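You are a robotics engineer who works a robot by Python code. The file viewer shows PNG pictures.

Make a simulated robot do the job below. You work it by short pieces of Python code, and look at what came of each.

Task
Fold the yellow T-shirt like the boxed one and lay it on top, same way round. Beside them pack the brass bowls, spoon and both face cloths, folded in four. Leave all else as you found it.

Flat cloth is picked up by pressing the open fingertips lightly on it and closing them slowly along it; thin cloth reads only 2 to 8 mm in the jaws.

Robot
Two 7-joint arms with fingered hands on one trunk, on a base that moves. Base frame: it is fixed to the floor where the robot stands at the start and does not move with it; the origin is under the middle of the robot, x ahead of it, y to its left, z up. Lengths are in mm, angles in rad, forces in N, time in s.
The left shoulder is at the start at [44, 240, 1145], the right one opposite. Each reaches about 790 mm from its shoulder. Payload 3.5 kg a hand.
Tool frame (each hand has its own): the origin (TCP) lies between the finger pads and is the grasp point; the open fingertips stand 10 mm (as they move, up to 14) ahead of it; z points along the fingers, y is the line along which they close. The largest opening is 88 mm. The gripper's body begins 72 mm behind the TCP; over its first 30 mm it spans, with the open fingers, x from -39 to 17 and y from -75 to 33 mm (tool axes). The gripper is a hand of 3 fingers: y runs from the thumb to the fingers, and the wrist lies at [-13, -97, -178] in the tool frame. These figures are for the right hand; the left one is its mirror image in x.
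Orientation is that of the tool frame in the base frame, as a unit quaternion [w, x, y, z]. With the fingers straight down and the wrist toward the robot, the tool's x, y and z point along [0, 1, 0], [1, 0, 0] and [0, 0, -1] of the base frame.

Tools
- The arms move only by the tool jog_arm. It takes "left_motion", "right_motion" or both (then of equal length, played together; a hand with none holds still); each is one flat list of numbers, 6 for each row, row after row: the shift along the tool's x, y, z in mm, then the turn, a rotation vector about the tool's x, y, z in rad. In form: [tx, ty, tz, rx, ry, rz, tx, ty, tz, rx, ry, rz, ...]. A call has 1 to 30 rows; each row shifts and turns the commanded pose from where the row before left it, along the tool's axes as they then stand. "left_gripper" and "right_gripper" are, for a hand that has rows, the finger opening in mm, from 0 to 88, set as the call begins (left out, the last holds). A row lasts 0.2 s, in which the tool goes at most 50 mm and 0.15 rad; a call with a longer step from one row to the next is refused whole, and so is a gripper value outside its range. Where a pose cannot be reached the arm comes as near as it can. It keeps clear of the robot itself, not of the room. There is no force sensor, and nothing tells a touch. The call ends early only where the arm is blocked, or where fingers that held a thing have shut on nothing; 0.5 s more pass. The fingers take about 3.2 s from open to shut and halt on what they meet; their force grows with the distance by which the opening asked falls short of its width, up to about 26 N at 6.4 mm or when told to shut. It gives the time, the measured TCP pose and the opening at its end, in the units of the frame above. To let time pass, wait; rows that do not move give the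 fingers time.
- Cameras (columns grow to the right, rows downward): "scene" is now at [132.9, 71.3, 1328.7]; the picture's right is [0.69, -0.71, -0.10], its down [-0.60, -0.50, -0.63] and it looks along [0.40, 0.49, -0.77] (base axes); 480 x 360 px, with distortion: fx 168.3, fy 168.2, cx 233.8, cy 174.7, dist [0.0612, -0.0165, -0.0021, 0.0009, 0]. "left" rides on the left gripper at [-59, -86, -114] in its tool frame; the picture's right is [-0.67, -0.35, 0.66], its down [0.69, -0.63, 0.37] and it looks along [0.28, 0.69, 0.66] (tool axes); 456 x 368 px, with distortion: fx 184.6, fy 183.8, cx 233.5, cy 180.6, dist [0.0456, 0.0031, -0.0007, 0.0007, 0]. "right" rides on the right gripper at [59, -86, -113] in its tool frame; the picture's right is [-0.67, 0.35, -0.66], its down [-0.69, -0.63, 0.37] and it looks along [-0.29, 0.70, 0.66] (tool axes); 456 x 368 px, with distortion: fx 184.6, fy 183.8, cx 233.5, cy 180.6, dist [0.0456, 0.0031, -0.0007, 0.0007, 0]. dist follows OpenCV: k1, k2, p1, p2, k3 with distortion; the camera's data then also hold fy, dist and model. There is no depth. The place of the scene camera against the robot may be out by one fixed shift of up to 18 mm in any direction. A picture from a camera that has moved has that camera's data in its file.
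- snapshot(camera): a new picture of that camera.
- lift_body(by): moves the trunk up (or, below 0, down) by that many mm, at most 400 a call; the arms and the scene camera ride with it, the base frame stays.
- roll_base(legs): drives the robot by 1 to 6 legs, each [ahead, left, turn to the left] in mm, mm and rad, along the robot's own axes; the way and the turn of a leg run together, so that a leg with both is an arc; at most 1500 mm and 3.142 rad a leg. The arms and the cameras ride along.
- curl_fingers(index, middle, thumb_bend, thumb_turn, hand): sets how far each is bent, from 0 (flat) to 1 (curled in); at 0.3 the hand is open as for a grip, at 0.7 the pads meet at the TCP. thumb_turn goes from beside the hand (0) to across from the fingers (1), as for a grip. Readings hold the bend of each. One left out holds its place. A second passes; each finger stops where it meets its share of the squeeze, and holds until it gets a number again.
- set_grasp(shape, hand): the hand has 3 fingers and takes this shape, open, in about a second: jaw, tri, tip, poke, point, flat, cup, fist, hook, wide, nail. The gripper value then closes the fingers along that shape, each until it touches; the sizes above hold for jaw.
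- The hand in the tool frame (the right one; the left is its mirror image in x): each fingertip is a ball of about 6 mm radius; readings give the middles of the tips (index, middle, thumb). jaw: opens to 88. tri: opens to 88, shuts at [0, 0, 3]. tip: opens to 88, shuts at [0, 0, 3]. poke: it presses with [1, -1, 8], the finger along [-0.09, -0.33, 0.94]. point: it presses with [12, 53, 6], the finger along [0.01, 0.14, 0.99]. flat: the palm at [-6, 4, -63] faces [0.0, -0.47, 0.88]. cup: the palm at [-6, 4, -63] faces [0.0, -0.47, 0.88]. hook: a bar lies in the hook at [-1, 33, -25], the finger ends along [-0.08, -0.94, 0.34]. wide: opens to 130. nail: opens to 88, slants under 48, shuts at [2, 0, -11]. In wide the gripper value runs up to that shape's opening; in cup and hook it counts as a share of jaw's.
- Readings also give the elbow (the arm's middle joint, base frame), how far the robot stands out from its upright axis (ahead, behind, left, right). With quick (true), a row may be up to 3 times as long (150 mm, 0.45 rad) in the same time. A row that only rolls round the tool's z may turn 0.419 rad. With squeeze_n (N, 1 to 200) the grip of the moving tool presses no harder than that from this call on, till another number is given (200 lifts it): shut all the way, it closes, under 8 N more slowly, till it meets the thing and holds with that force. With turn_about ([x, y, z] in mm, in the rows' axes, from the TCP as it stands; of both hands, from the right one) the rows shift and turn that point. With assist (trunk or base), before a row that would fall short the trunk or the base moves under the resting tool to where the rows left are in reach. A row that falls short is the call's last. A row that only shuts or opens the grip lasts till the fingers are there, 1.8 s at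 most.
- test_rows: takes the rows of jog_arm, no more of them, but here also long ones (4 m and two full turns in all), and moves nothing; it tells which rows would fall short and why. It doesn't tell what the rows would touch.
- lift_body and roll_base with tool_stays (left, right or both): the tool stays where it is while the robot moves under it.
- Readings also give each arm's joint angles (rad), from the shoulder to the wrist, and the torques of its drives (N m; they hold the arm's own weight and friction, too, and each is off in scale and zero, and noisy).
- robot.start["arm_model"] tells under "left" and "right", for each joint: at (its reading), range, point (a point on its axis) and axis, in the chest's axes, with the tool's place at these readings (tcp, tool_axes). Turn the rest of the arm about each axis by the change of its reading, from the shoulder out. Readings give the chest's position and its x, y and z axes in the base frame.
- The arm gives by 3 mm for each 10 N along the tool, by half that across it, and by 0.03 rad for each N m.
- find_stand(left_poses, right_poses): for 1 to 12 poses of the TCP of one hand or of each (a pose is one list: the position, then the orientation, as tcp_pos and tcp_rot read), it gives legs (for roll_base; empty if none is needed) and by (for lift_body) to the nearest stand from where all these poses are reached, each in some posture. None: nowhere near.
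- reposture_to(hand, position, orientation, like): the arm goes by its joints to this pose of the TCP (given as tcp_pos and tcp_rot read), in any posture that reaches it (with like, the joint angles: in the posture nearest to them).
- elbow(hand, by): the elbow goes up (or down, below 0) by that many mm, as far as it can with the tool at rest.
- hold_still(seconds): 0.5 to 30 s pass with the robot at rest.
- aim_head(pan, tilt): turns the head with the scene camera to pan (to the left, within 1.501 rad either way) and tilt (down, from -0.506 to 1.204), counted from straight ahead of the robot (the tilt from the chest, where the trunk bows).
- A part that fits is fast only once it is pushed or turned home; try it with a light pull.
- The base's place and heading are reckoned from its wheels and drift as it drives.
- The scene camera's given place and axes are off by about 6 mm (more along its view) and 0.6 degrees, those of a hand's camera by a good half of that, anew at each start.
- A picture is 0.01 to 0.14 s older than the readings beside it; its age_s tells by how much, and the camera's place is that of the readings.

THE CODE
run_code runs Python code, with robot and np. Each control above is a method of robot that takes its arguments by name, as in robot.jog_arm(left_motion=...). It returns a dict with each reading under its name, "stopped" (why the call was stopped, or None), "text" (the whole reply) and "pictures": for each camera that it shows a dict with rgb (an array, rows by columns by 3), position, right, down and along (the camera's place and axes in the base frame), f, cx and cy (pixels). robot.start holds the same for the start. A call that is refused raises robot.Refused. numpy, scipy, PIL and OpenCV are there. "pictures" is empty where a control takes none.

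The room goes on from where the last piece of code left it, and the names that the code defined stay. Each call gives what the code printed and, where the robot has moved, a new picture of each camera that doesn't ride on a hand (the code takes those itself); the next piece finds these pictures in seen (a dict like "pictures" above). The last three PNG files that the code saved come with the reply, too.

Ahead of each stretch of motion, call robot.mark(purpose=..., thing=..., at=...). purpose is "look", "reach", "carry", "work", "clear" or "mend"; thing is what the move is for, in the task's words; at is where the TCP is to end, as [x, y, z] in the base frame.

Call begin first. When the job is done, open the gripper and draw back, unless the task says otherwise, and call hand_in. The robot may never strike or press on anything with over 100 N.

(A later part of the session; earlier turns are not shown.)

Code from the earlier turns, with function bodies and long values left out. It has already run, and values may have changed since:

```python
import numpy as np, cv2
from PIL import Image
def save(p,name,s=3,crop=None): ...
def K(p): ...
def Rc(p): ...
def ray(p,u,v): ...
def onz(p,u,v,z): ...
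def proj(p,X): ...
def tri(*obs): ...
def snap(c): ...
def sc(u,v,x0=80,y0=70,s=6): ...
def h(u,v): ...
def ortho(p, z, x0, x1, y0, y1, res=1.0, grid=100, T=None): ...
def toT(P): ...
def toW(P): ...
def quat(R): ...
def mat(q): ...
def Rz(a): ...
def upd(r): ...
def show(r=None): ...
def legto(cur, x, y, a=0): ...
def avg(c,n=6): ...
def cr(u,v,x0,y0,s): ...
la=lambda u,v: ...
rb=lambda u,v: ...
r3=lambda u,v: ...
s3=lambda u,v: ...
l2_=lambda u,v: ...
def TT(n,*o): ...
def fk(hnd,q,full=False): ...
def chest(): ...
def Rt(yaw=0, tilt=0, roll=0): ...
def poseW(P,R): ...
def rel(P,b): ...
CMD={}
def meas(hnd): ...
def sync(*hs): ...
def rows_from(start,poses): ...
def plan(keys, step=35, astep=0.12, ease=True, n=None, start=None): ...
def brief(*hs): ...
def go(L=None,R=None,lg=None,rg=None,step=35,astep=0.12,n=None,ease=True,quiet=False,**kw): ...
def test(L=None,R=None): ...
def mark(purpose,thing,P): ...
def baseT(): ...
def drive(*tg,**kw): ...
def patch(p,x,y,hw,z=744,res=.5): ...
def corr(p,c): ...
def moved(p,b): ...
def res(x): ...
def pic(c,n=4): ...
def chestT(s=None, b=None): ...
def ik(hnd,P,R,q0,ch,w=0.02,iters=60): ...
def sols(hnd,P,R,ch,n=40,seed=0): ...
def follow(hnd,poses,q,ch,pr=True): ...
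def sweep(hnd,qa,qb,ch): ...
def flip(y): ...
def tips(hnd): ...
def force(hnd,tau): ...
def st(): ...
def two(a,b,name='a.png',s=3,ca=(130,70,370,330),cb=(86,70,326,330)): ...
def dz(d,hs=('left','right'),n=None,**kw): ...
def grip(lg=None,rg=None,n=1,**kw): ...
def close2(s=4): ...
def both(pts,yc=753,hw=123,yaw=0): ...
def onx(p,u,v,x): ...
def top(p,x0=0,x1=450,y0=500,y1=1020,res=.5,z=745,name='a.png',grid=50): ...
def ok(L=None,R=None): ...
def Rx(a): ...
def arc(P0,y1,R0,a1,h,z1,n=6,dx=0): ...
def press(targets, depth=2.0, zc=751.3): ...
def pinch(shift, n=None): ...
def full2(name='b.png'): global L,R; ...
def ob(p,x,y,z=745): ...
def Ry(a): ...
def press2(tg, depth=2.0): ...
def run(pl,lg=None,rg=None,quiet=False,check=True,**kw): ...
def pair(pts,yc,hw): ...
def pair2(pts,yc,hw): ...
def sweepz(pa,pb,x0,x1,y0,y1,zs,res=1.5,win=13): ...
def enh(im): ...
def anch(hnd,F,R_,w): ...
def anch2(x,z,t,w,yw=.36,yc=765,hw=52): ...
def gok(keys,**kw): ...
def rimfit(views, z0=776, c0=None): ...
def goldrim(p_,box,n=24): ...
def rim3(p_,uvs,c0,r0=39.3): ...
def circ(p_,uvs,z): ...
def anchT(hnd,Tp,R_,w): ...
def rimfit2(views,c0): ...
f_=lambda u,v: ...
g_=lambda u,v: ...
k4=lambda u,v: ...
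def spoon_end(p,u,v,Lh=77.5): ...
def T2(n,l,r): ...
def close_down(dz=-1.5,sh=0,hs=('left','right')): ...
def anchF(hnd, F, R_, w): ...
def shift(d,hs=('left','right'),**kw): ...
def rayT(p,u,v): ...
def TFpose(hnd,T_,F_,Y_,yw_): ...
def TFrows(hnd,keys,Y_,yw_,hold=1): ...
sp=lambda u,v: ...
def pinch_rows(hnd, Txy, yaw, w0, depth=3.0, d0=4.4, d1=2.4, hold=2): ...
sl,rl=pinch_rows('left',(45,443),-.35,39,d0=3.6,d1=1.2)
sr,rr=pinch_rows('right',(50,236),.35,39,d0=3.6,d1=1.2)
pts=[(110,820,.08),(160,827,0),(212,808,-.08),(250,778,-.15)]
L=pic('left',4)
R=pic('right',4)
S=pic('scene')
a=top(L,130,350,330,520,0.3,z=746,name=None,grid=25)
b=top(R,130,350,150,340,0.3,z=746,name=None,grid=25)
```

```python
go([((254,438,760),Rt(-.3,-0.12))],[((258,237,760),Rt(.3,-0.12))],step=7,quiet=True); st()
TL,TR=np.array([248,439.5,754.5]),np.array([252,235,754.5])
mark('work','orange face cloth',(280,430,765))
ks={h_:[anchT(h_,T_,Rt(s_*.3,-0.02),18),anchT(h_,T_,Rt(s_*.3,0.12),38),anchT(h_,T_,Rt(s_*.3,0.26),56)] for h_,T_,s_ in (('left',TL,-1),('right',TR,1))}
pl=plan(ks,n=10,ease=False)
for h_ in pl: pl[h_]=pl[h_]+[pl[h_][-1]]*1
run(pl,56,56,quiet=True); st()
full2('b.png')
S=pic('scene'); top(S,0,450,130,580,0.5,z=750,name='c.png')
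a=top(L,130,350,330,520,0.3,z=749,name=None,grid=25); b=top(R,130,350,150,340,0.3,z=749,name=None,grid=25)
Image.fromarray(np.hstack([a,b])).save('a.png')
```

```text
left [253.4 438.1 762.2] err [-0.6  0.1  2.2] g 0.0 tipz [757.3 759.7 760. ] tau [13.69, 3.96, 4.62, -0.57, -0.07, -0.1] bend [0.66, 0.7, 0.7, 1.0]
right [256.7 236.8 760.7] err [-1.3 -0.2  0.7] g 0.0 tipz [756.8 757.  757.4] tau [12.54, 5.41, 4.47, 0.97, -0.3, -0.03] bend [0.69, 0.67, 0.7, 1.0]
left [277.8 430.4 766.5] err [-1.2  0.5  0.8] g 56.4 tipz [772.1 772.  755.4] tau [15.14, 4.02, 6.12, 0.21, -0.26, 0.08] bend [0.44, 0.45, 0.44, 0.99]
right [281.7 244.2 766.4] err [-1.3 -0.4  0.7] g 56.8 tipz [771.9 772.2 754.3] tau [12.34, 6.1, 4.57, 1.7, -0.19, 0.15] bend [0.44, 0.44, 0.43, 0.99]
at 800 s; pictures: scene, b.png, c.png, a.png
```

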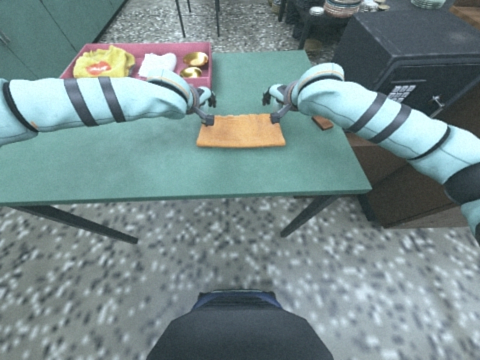

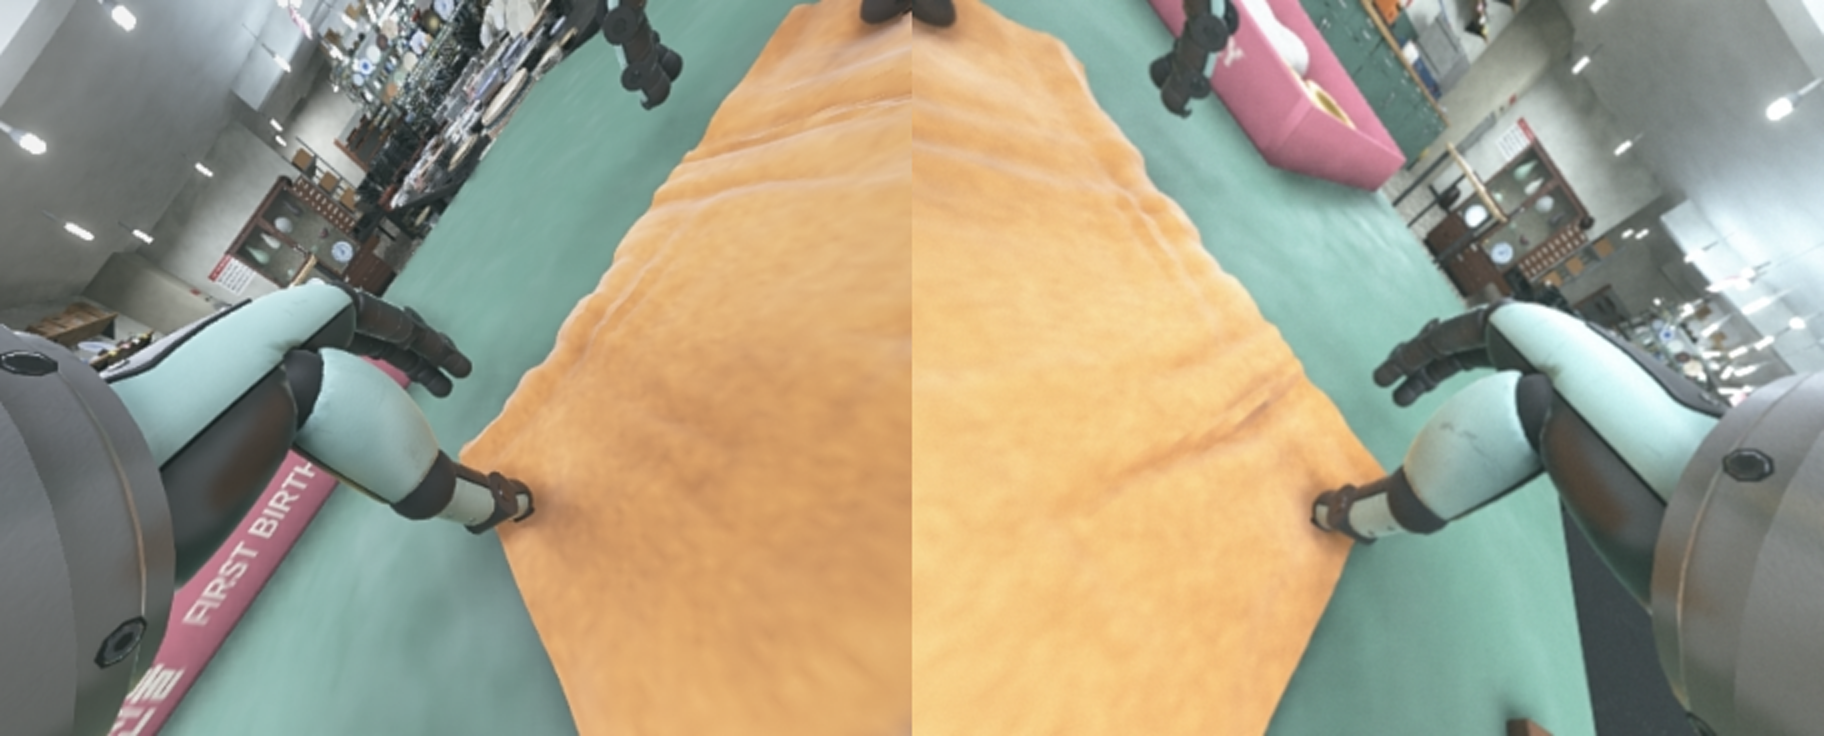

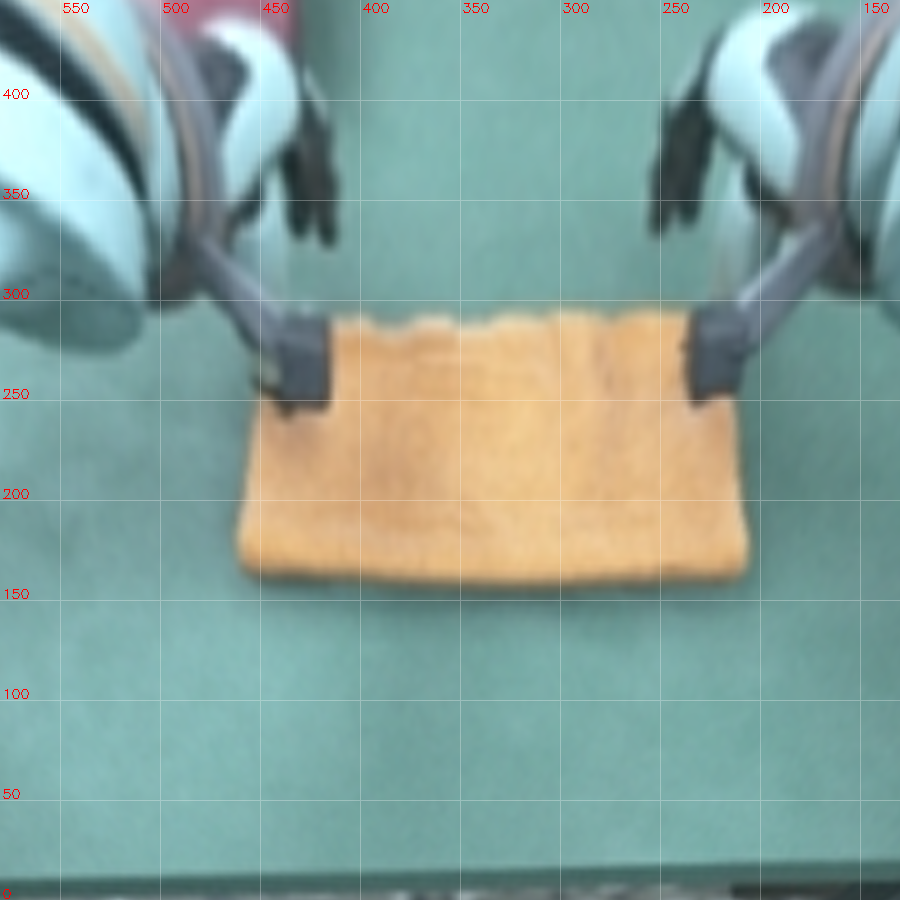

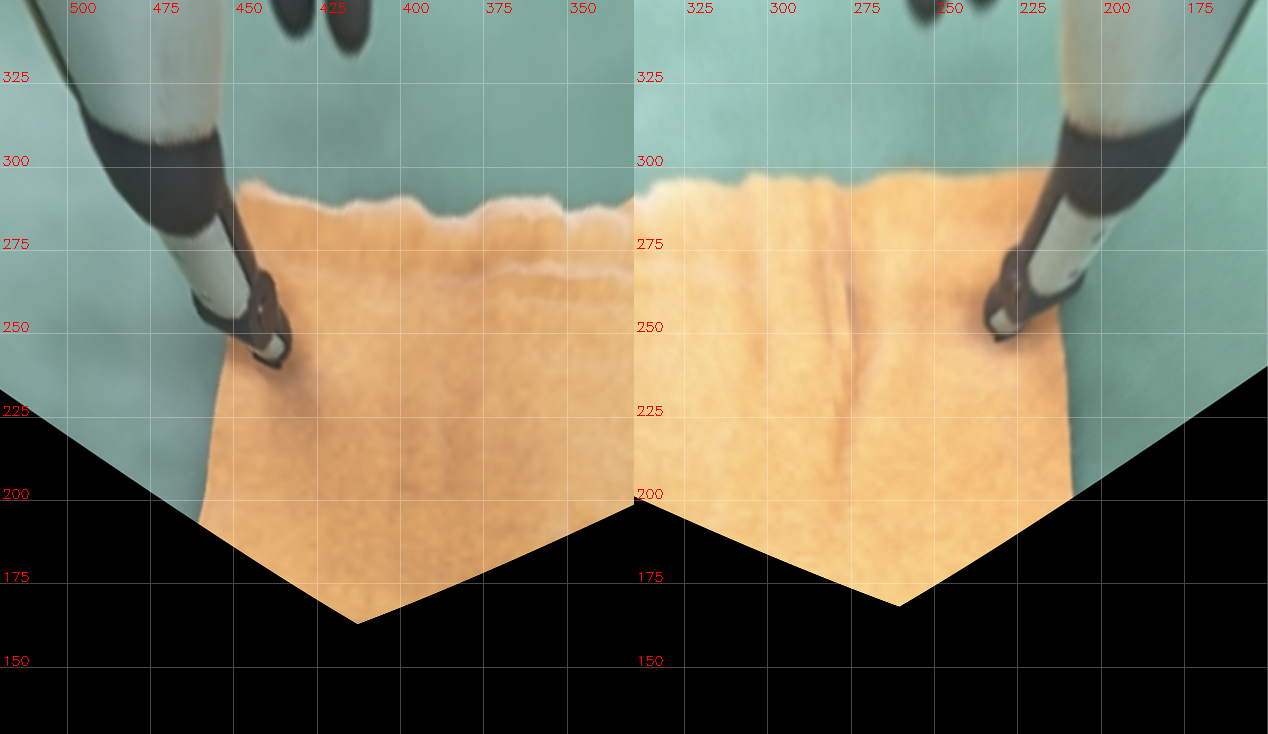

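```python
mark('work','orange face cloth',(168,436,765))
Pl,Rl=CMD['left']; Pr,Rr=CMD['right']
go([(Pl+[-8,3,-0.5],Rl),(Pl+[-55,6,-0.5],Rl)],[(Pr+[-8,-3,-1],Rr),(Pr+[-57,-5,-1],Rr)],step=10,quiet=True); st()
full2('b.png')
S=pic('scene'); top(S,0,450,130,580,0.5,z=750,name='c.png')
a=top(L,80,300,330,520,0.3,z=749,name=None,grid=25); b=top(R,80,300,150,340,0.3,z=749,name=None,grid=25)
Image.fromarray(np.hstack([a,b])).save('a.png')
```

```text
left [223.1 436.5 765.9] err [-1.   0.6  0.7] g 58.0 tipz [771.6 771.5 754.2] tau [13.15, 3.79, 5.72, 0.68, -0.2, -0.05] bend [0.44, 0.45, 0.43, 0.99]
right [224.4 239.3 765.4] err [-1.7 -0.3  0.7] g 55.0 tipz [770.8 771.1 754.4] tau [10.91, 6.33, 4.62, 1.84, -0.22, 0.0] bend [0.44, 0.44, 0.45, 0.99]
at 802 s; pictures: scene, b.png, c.png, a.png
```

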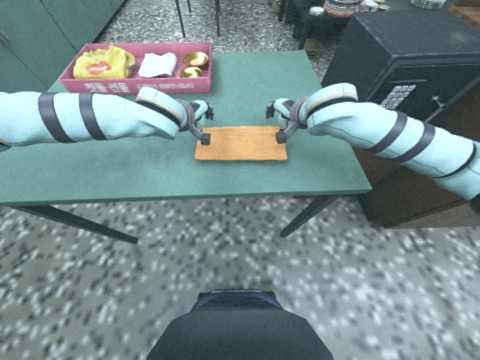

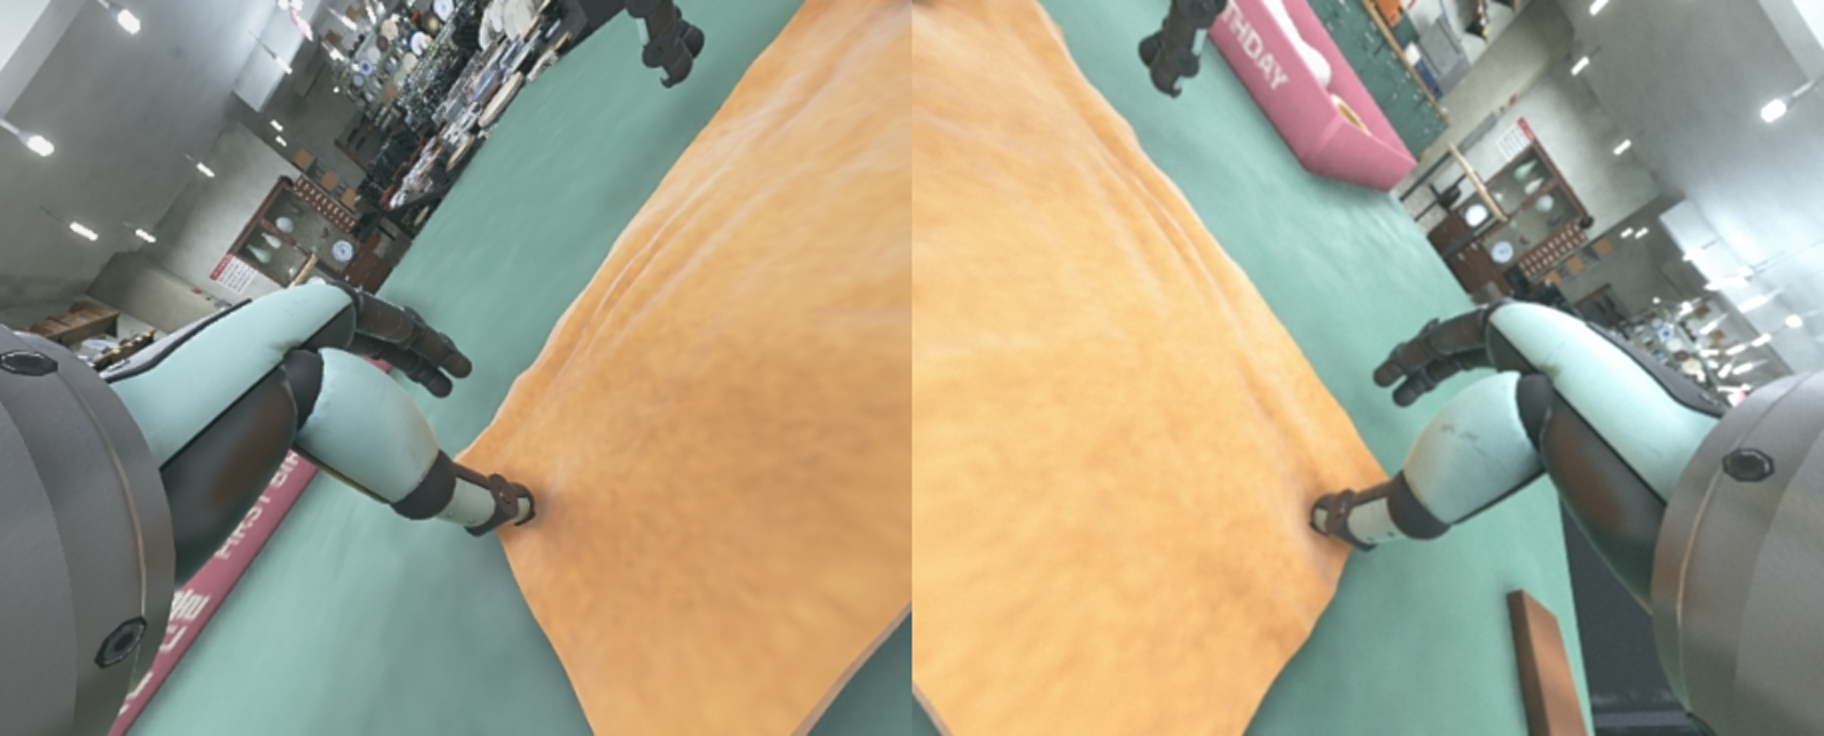

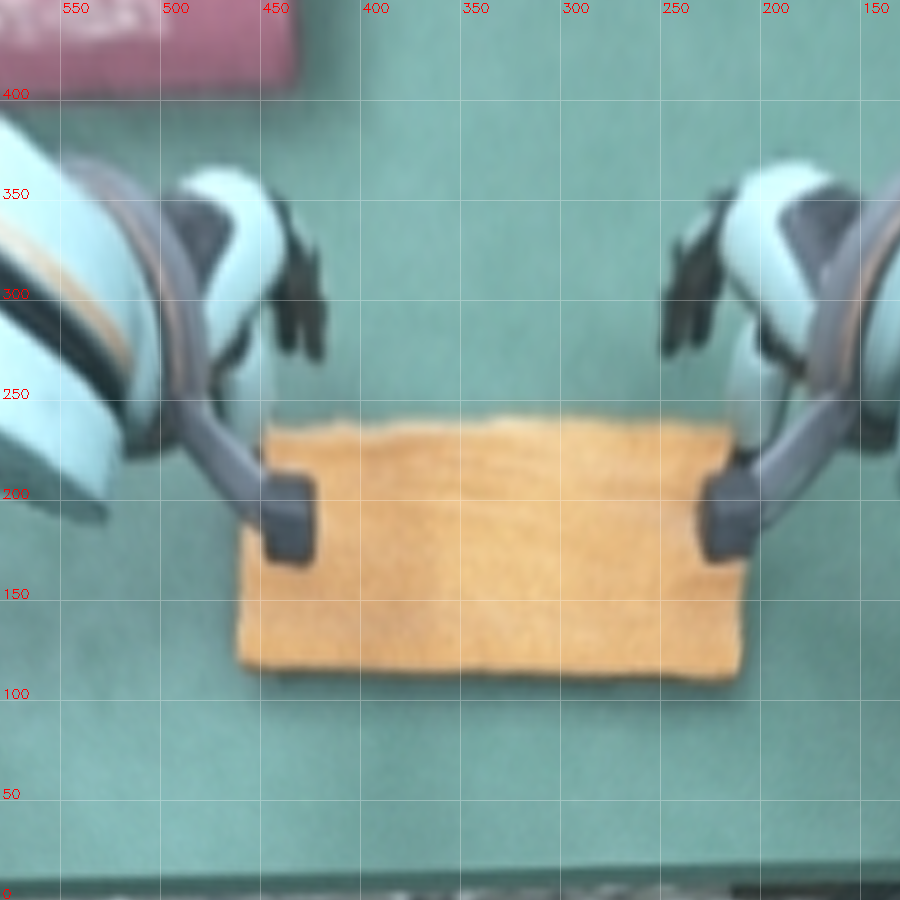

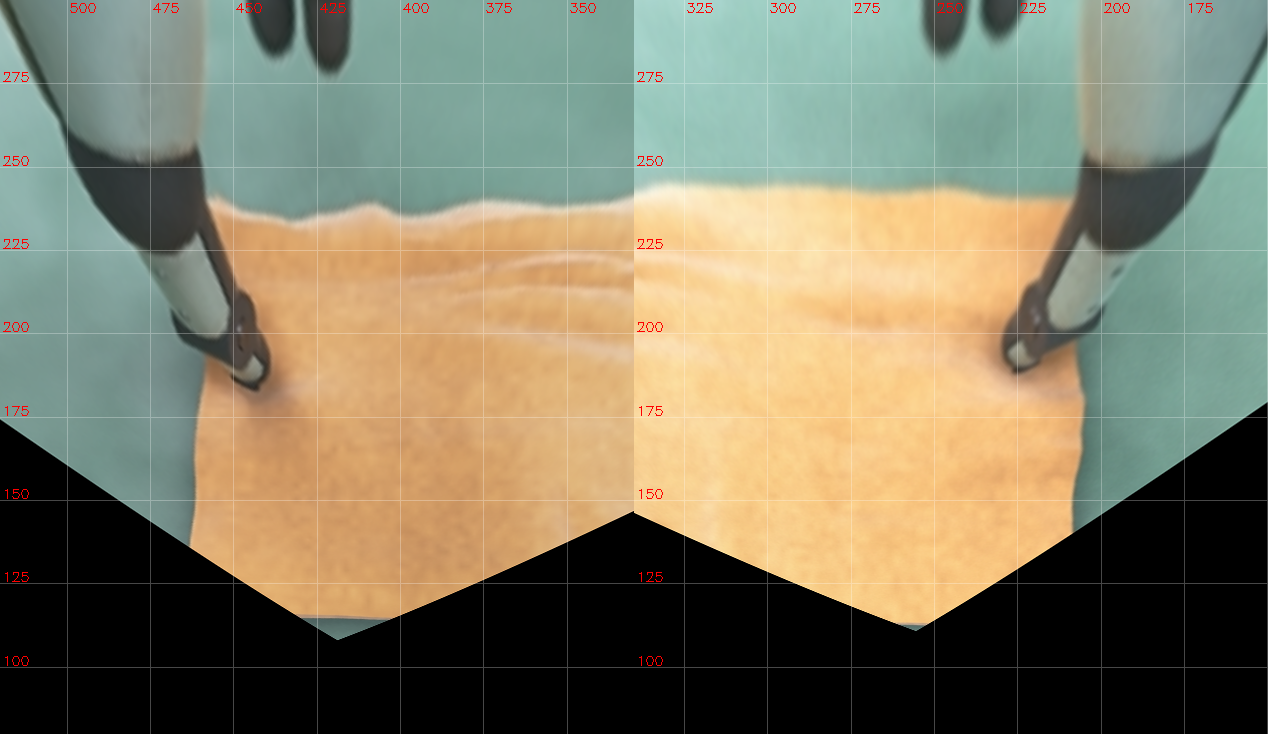

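```python
Pl,Rl=CMD['left']; Pr,Rr=CMD['right']
go([(Pl+[-64,1,0],Rl)],[(Pr+[-60,0,0],Rr)],step=11,quiet=True)
mark('reach','orange face cloth',(114,222,753))
Pl,Rl=CMD['left']; Pr,Rr=CMD['right']
go([(Pl+[0,0,22],Rl),((160,490,818),Rt(-.5,.22)),((120,575,830),Rt(-1.1,.2))],[(Pr+[0,0,22],Rr),((150,222,805),Rt(.7,.2)),((114,206,785),Rt(1.5,.15))],lg=56,rg=40,step=28,quiet=True); brief()
full2('c.png'); S=pic('scene',8)
a_=top(L,0,240,170,490,0.5,z=748,name=None,grid=20); b_=top(R,0,240,170,490,0.5,z=748,name=None,grid=20); c_=top(S,0,240,170,490,0.5,z=750,name=None,grid=20); Image.fromarray(np.hstack([a_,b_,c_])).save('a.png')
```

```text
left [118.9 575.3 830.3] err [-1.1  0.3  0.3] 0.006 grip 56.8 q [1.716, 1.669, -1.353, 1.988, 2.41, -0.749, -0.468] el [-167.  860. 1033.]
right [112.5 206.4 785.3] err [-1.5  0.4  0.3] 0.003 grip 40.0 q [1.25, 1.192, -0.698, 1.82, 2.29, -1.312, -0.377] el [ -99. -107.  909.]
at 808 s; pictures: scene, c.png, a.png
```

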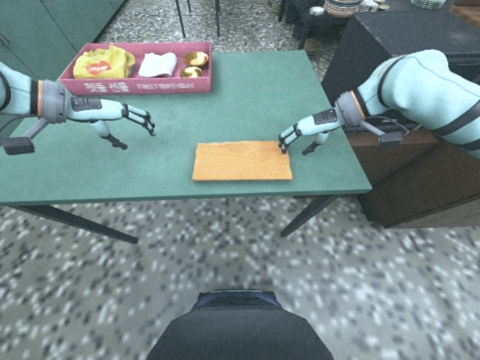

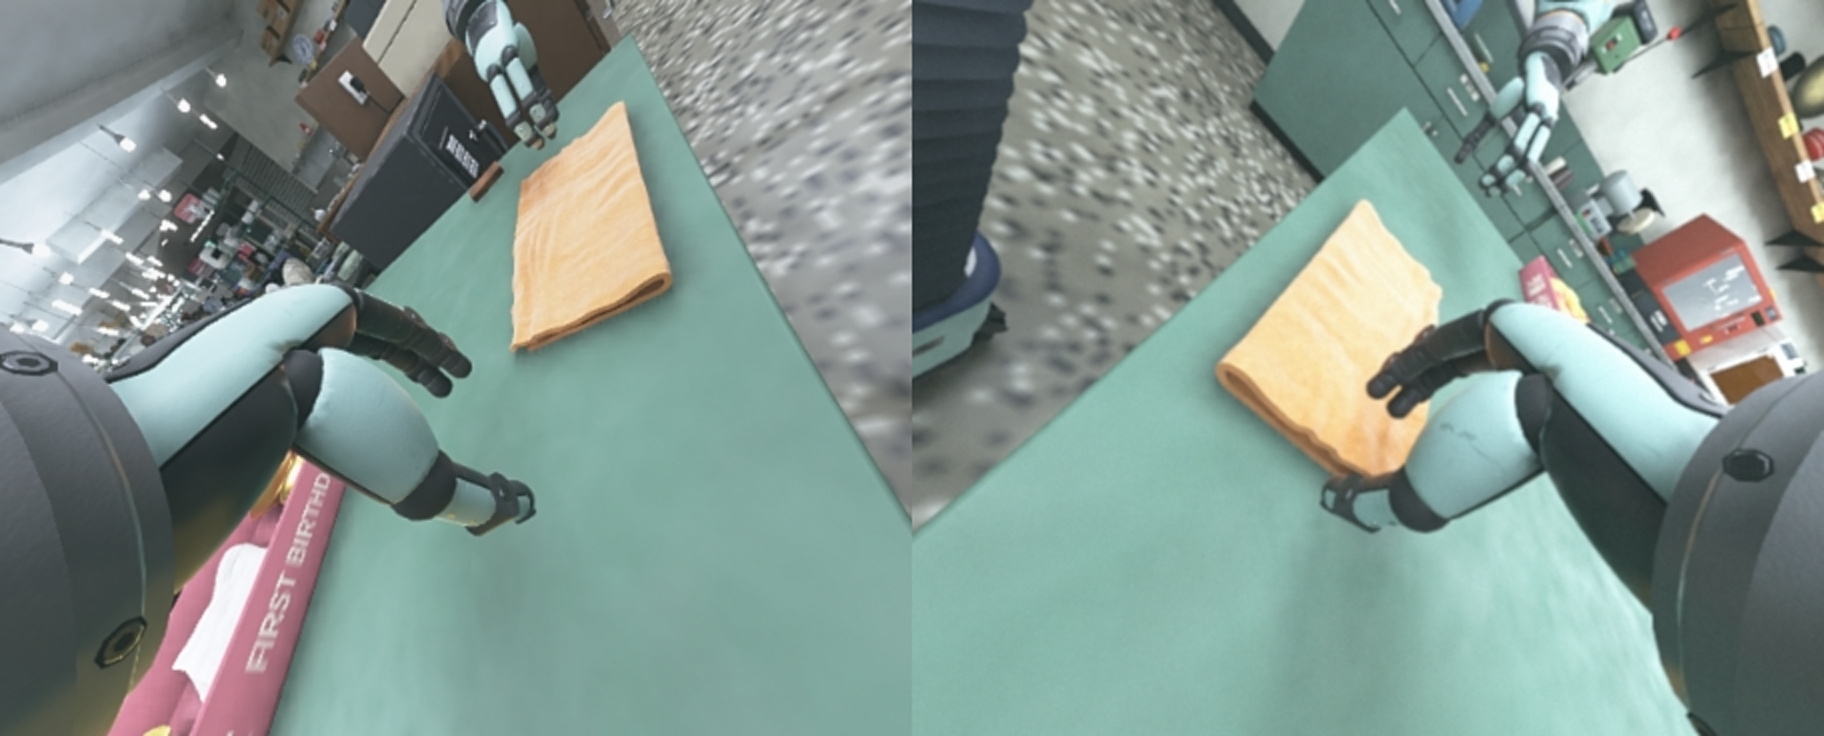

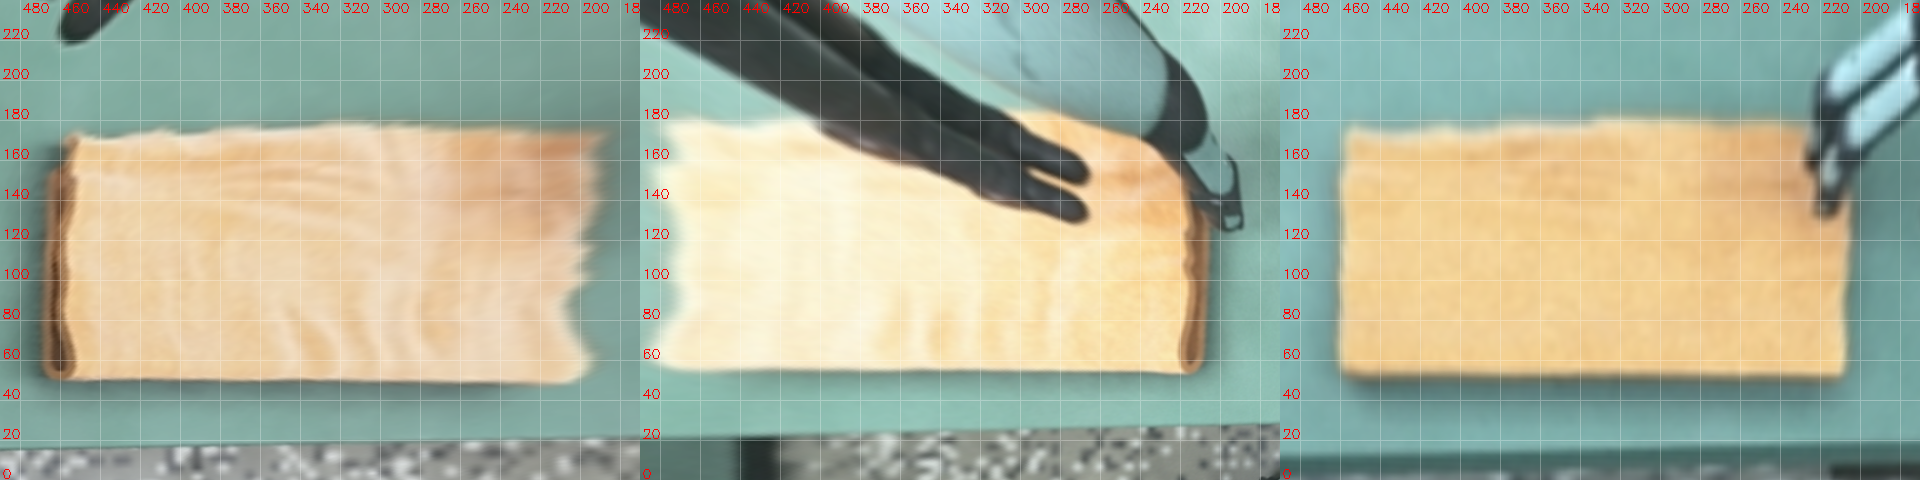

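```python
sr,rr=pinch_rows('right',(112,191),1.57,41,d0=5.8,d1=2.8)
go(None,[(sr[0]+[0,0,16],sr[1])],rg=41,step=12,quiet=True)
go(None,[sr],step=8,quiet=True); st(); print(tips('right').round(1))
run({'right':rr},rg=0,quiet=True); st()
L=pic('left',6);R=pic('right',6); two(L,R,'c.png',s=5,ca=(210,20,370,180),cb=(120,150,280,310))
```

```text
left [118.5 575.7 831.1] err [-1.5  0.7  1.1] g 56.8 tipz [834.9 834.9 820.7] tau [8.82, 4.42, 5.8, -0.7, 0.16, 0.41] bend [0.44, 0.45, 0.44, 0.99]
right [110.6 217.7 753. ] err [-1.4  0.4  3.3] g 40.0 tipz [751.3 752.3 747.9] tau [7.71, 6.74, 2.45, 1.04, -0.2, -0.36] bend [0.51, 0.52, 0.51, 1.0]
[[104.7 244.5 751.3]
 [120.2 244.  752.3]
 [110.2 191.  747.9]]
left [118.5 576.1 830.7] err [-1.5  1.1  0.7] g 56.8 tipz [834.5 834.5 820.3] tau [9.62, 5.34, 5.94, -0.2, 0.17, 0.34] bend [0.44, 0.45, 0.44, 0.99]
right [110.6 197.9 752.6] err [-1.4  1.3  5.4] g 0.0 tipz [750.3 751.6 748.4] tau [4.98, 8.81, 1.15, 0.68, -1.03, -0.9] bend [0.67, 0.7, 0.68, 1.0]
at 813 s; pictures: scene, c.png
```

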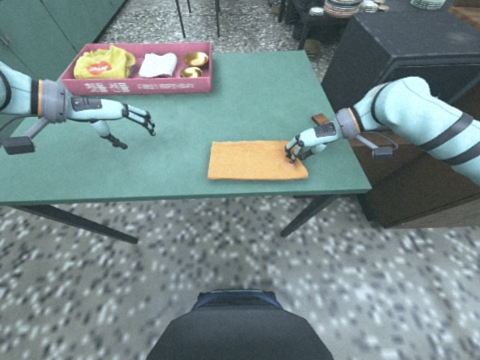

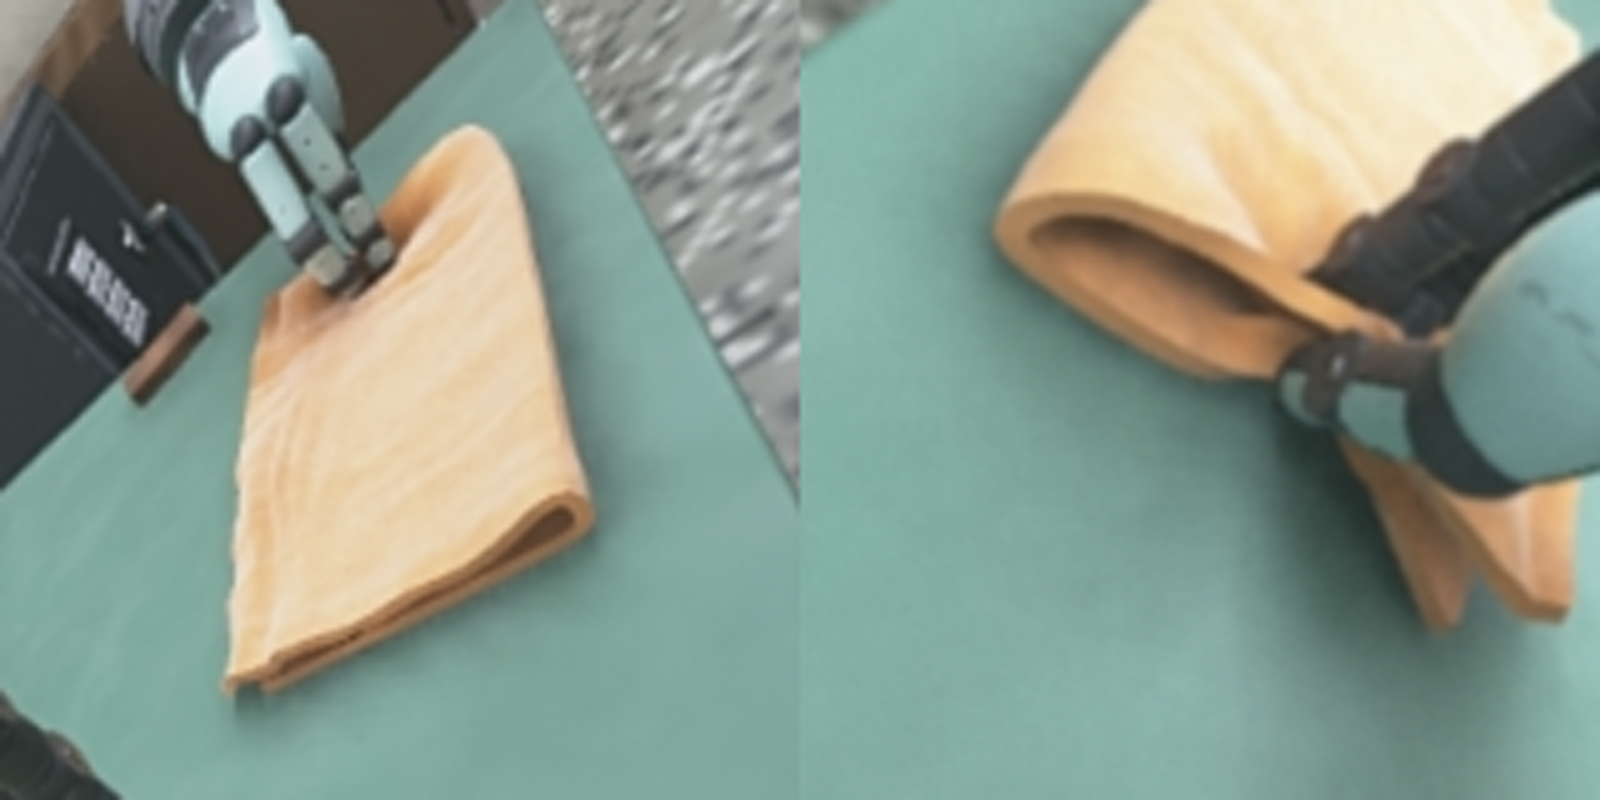

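```python
mark('work','orange face cloth',(110,395,776))
go(None,[((112,201,775),Rt(1.57,.17)),((112,212,798),Rt(1.57,.14))],step=11,quiet=True); st()
L=pic('left',4);R=pic('right',4); two(L,R,'c.png',s=5,ca=(210,20,370,180),cb=(120,150,280,310))
S=pic('scene',4); top(S,0,240,140,490,0.4,z=750,name='a.png',grid=20)
```

```text
left [119.1 575.5 830.9] err [-0.9  0.5  0.9] g 56.8 tipz [834.7 834.7 820.5] tau [9.3, 4.7, 5.82, -0.51, 0.16, 0.37] bend [0.44, 0.45, 0.44, 0.99]
right [111.2 212.1 799. ] err [-0.8  0.1  1. ] g 0.0 tipz [796.1 796.6 794.6] tau [10.43, 6.95, 4.55, 1.25, 0.14, 0.16] bend [0.67, 0.7, 0.68, 1.0]
at 815 s; pictures: scene, c.png, a.png
```

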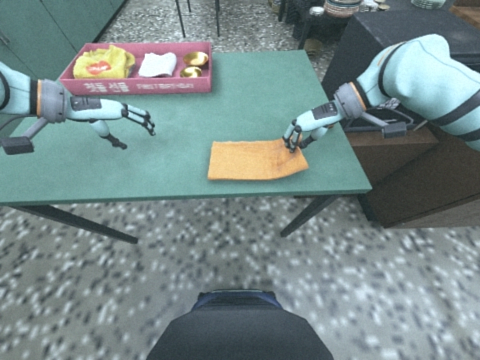

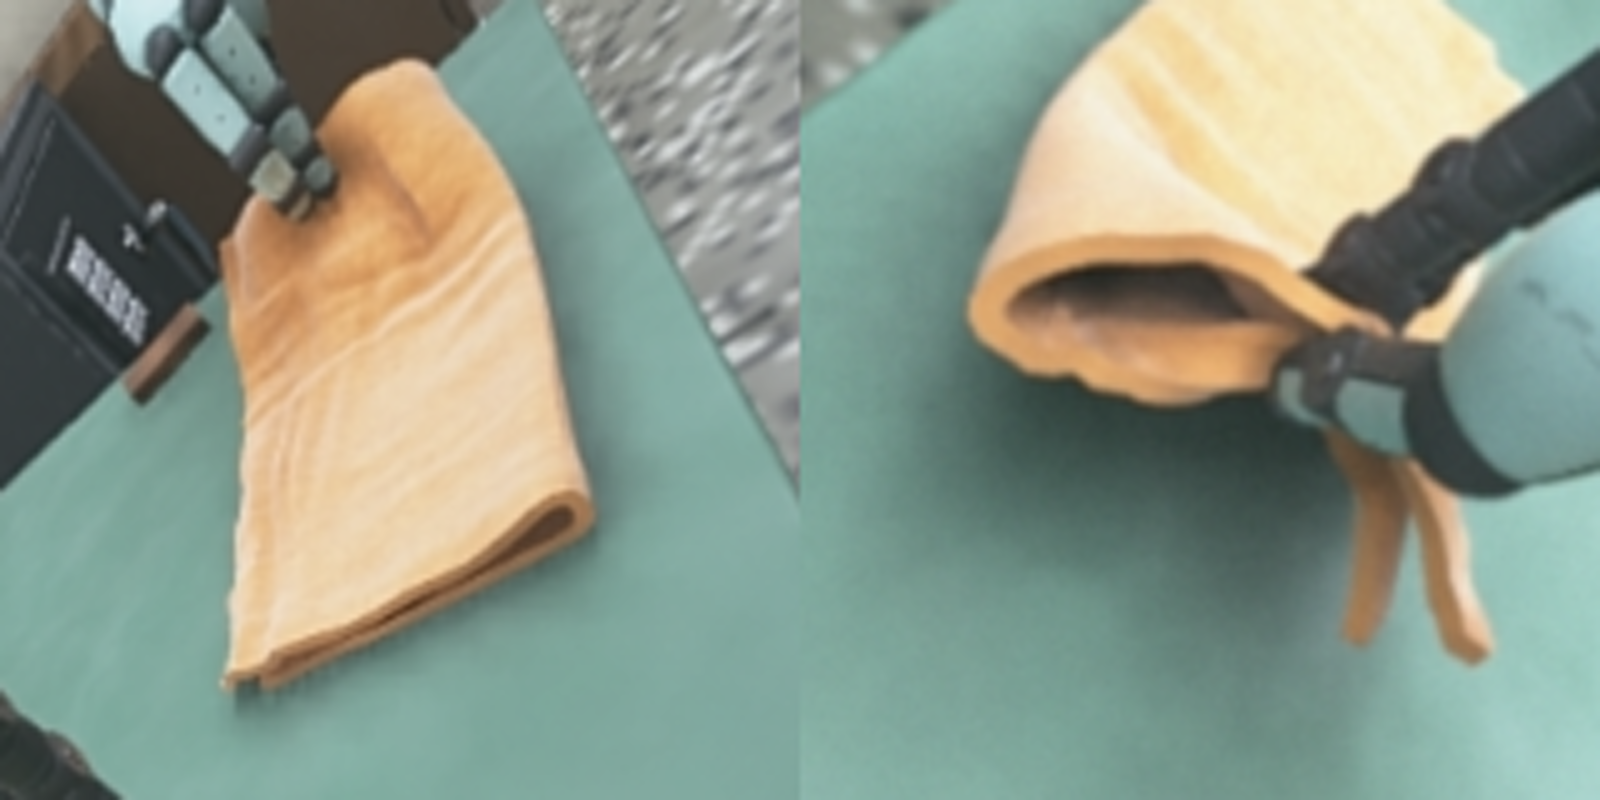

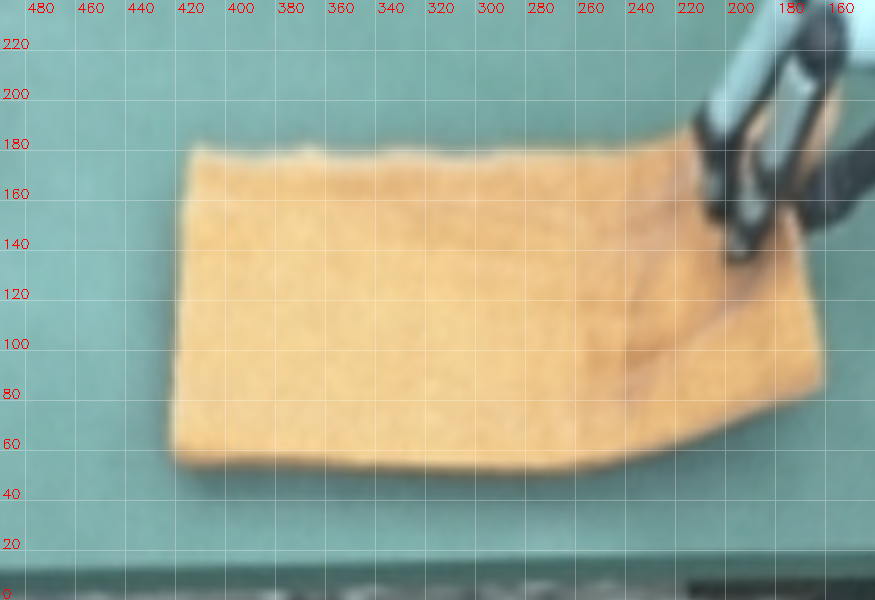

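```python
go(None,[((112,232,820),Rt(1.57,.08)),((113,266,832),Rt(1.56,.02)),((113,300,832),Rt(1.55,-.08)),((114,336,822),Rt(1.54,-.22))],step=14,quiet=True); st()
full2('c.png'); S=pic('scene',6)
a_=top(L,0,240,190,490,0.4,z=748,name=None,grid=20); c_=top(S,0,240,190,490,0.4,z=750,name=None,grid=20); Image.fromarray(np.hstack([a_,c_])).save('a.png')
```

```text
left [119.1 576.2 830.4] err [-0.9  1.2  0.4] g 56.8 tipz [834.2 834.2 820. ] tau [9.32, 4.7, 5.82, -0.33, 0.19, 0.34] bend [0.44, 0.45, 0.44, 0.99]
right [113.2 336.1 821.9] err [-0.8  0.1 -0.1] g 0.0 tipz [817.2 818.1 820.8] tau [12.37, 4.79, 4.89, 0.91, 0.03, 0.14] bend [0.69, 0.7, 0.68, 1.0]
at 818 s; pictures: scene, c.png, a.png
```

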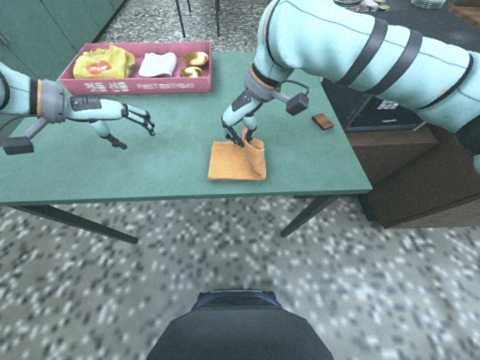

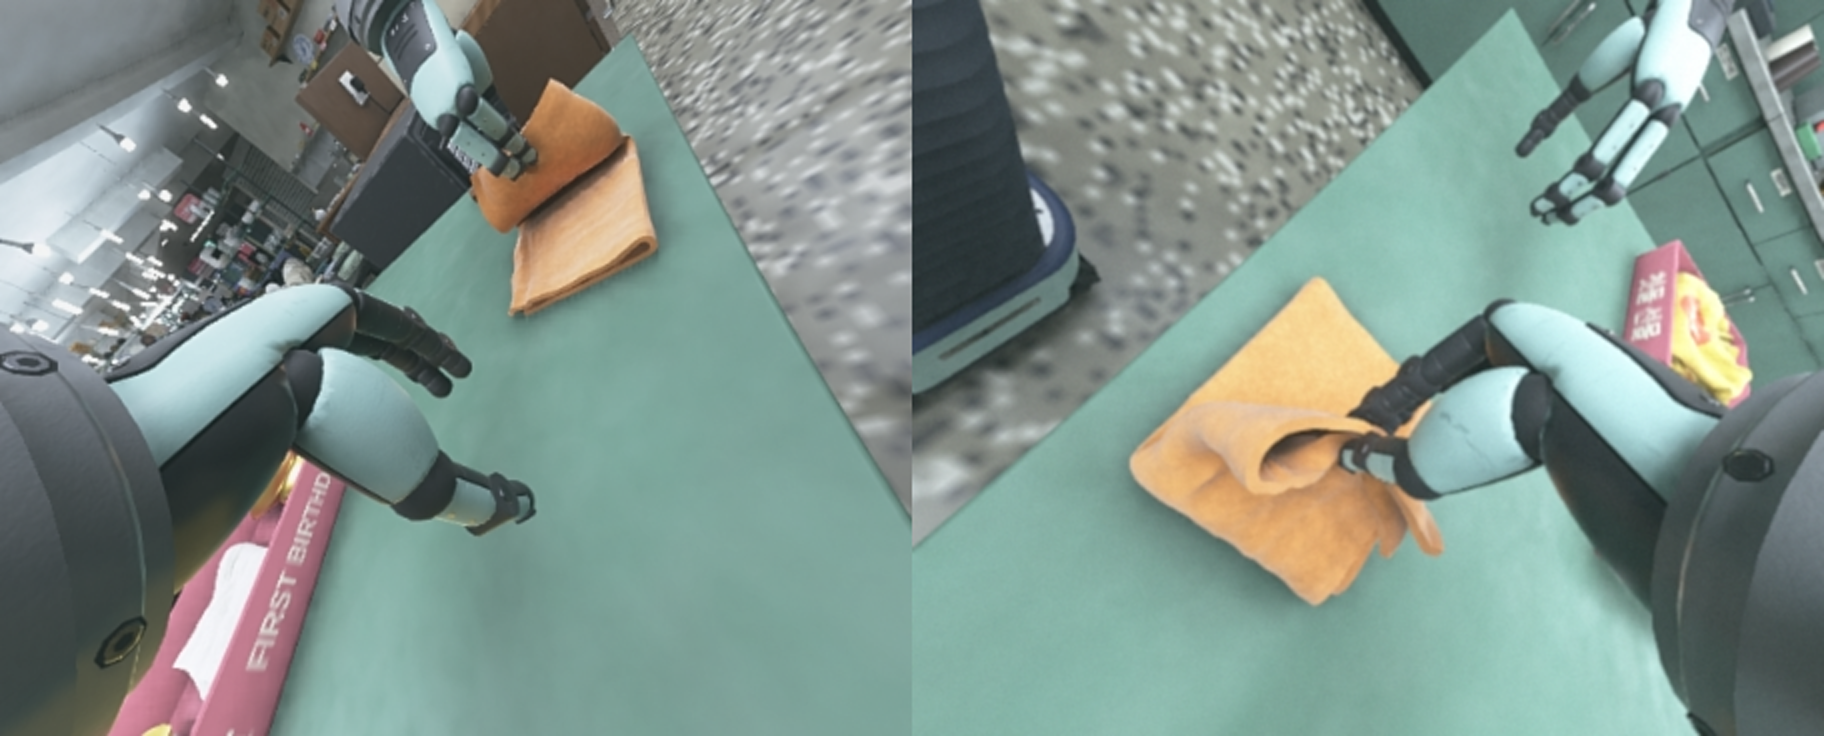

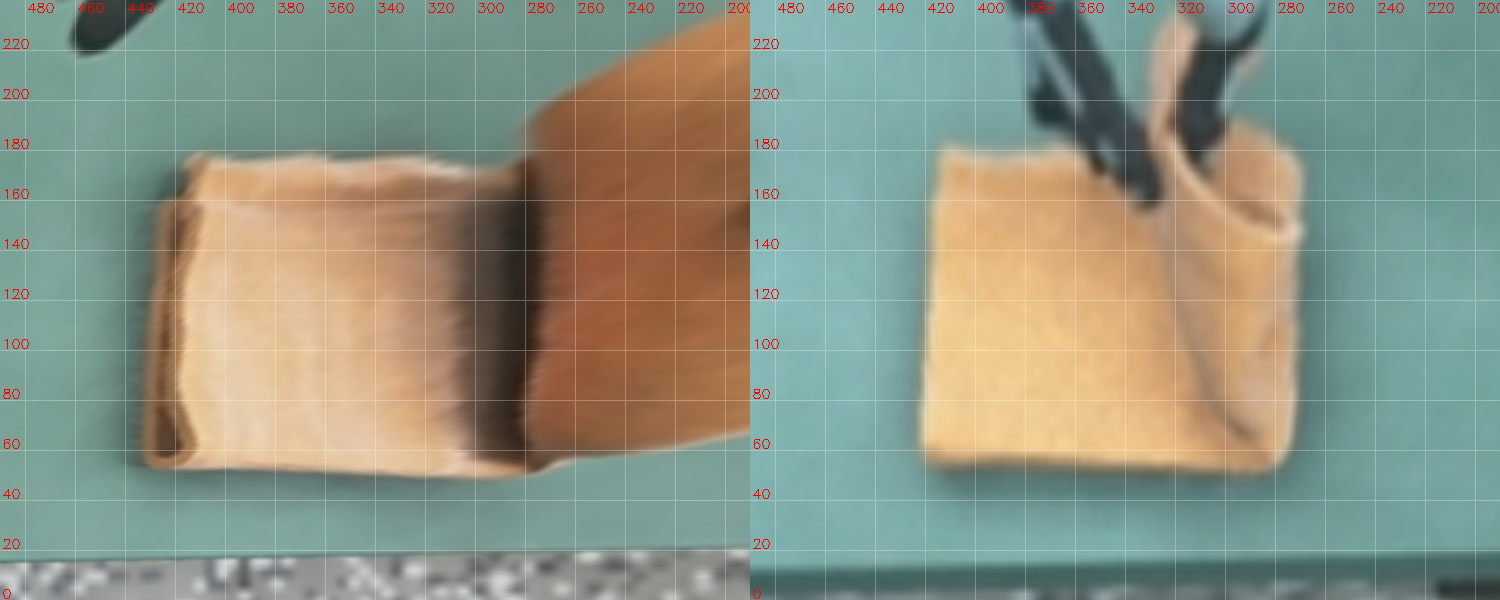

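```python
go(None,[((115,376,799),Rt(1.53,-.42)),((116,397,776),Rt(1.53,-.55))],step=13,astep=0.08,quiet=True); st(); print(tips('right').round(1))
full2('c.png'); S=pic('scene',6)
a_=top(L,0,240,220,490,0.45,z=752,name=None,grid=20); b_=top(R,0,240,220,490,0.45,z=755,name=None,grid=20); c_=top(S,0,240,220,490,0.45,z=755,name=None,grid=20); Image.fromarray(np.hstack([a_,b_,c_])).save('a.png')
```

```text
left [119.1 576.2 830.4] err [-0.9  1.2  0.4] g 56.8 tipz [834.2 834.2 820. ] tau [9.23, 4.46, 5.97, -0.49, 0.18, 0.36] bend [0.44, 0.45, 0.44, 0.99]
right [114.8 396.4 775.6] err [-1.2 -0.6 -0.4] g 0.0 tipz [770.5 772.7 778.5] tau [13.87, 4.23, 4.51, 0.79, -0.05, 0.0] bend [0.7, 0.71, 0.67, 1.0]
[[110.7 396.3 770.5]
 [119.7 398.5 772.7]
 [114.3 385.5 778.5]]
at 820 s; pictures: scene, c.png, a.png
```

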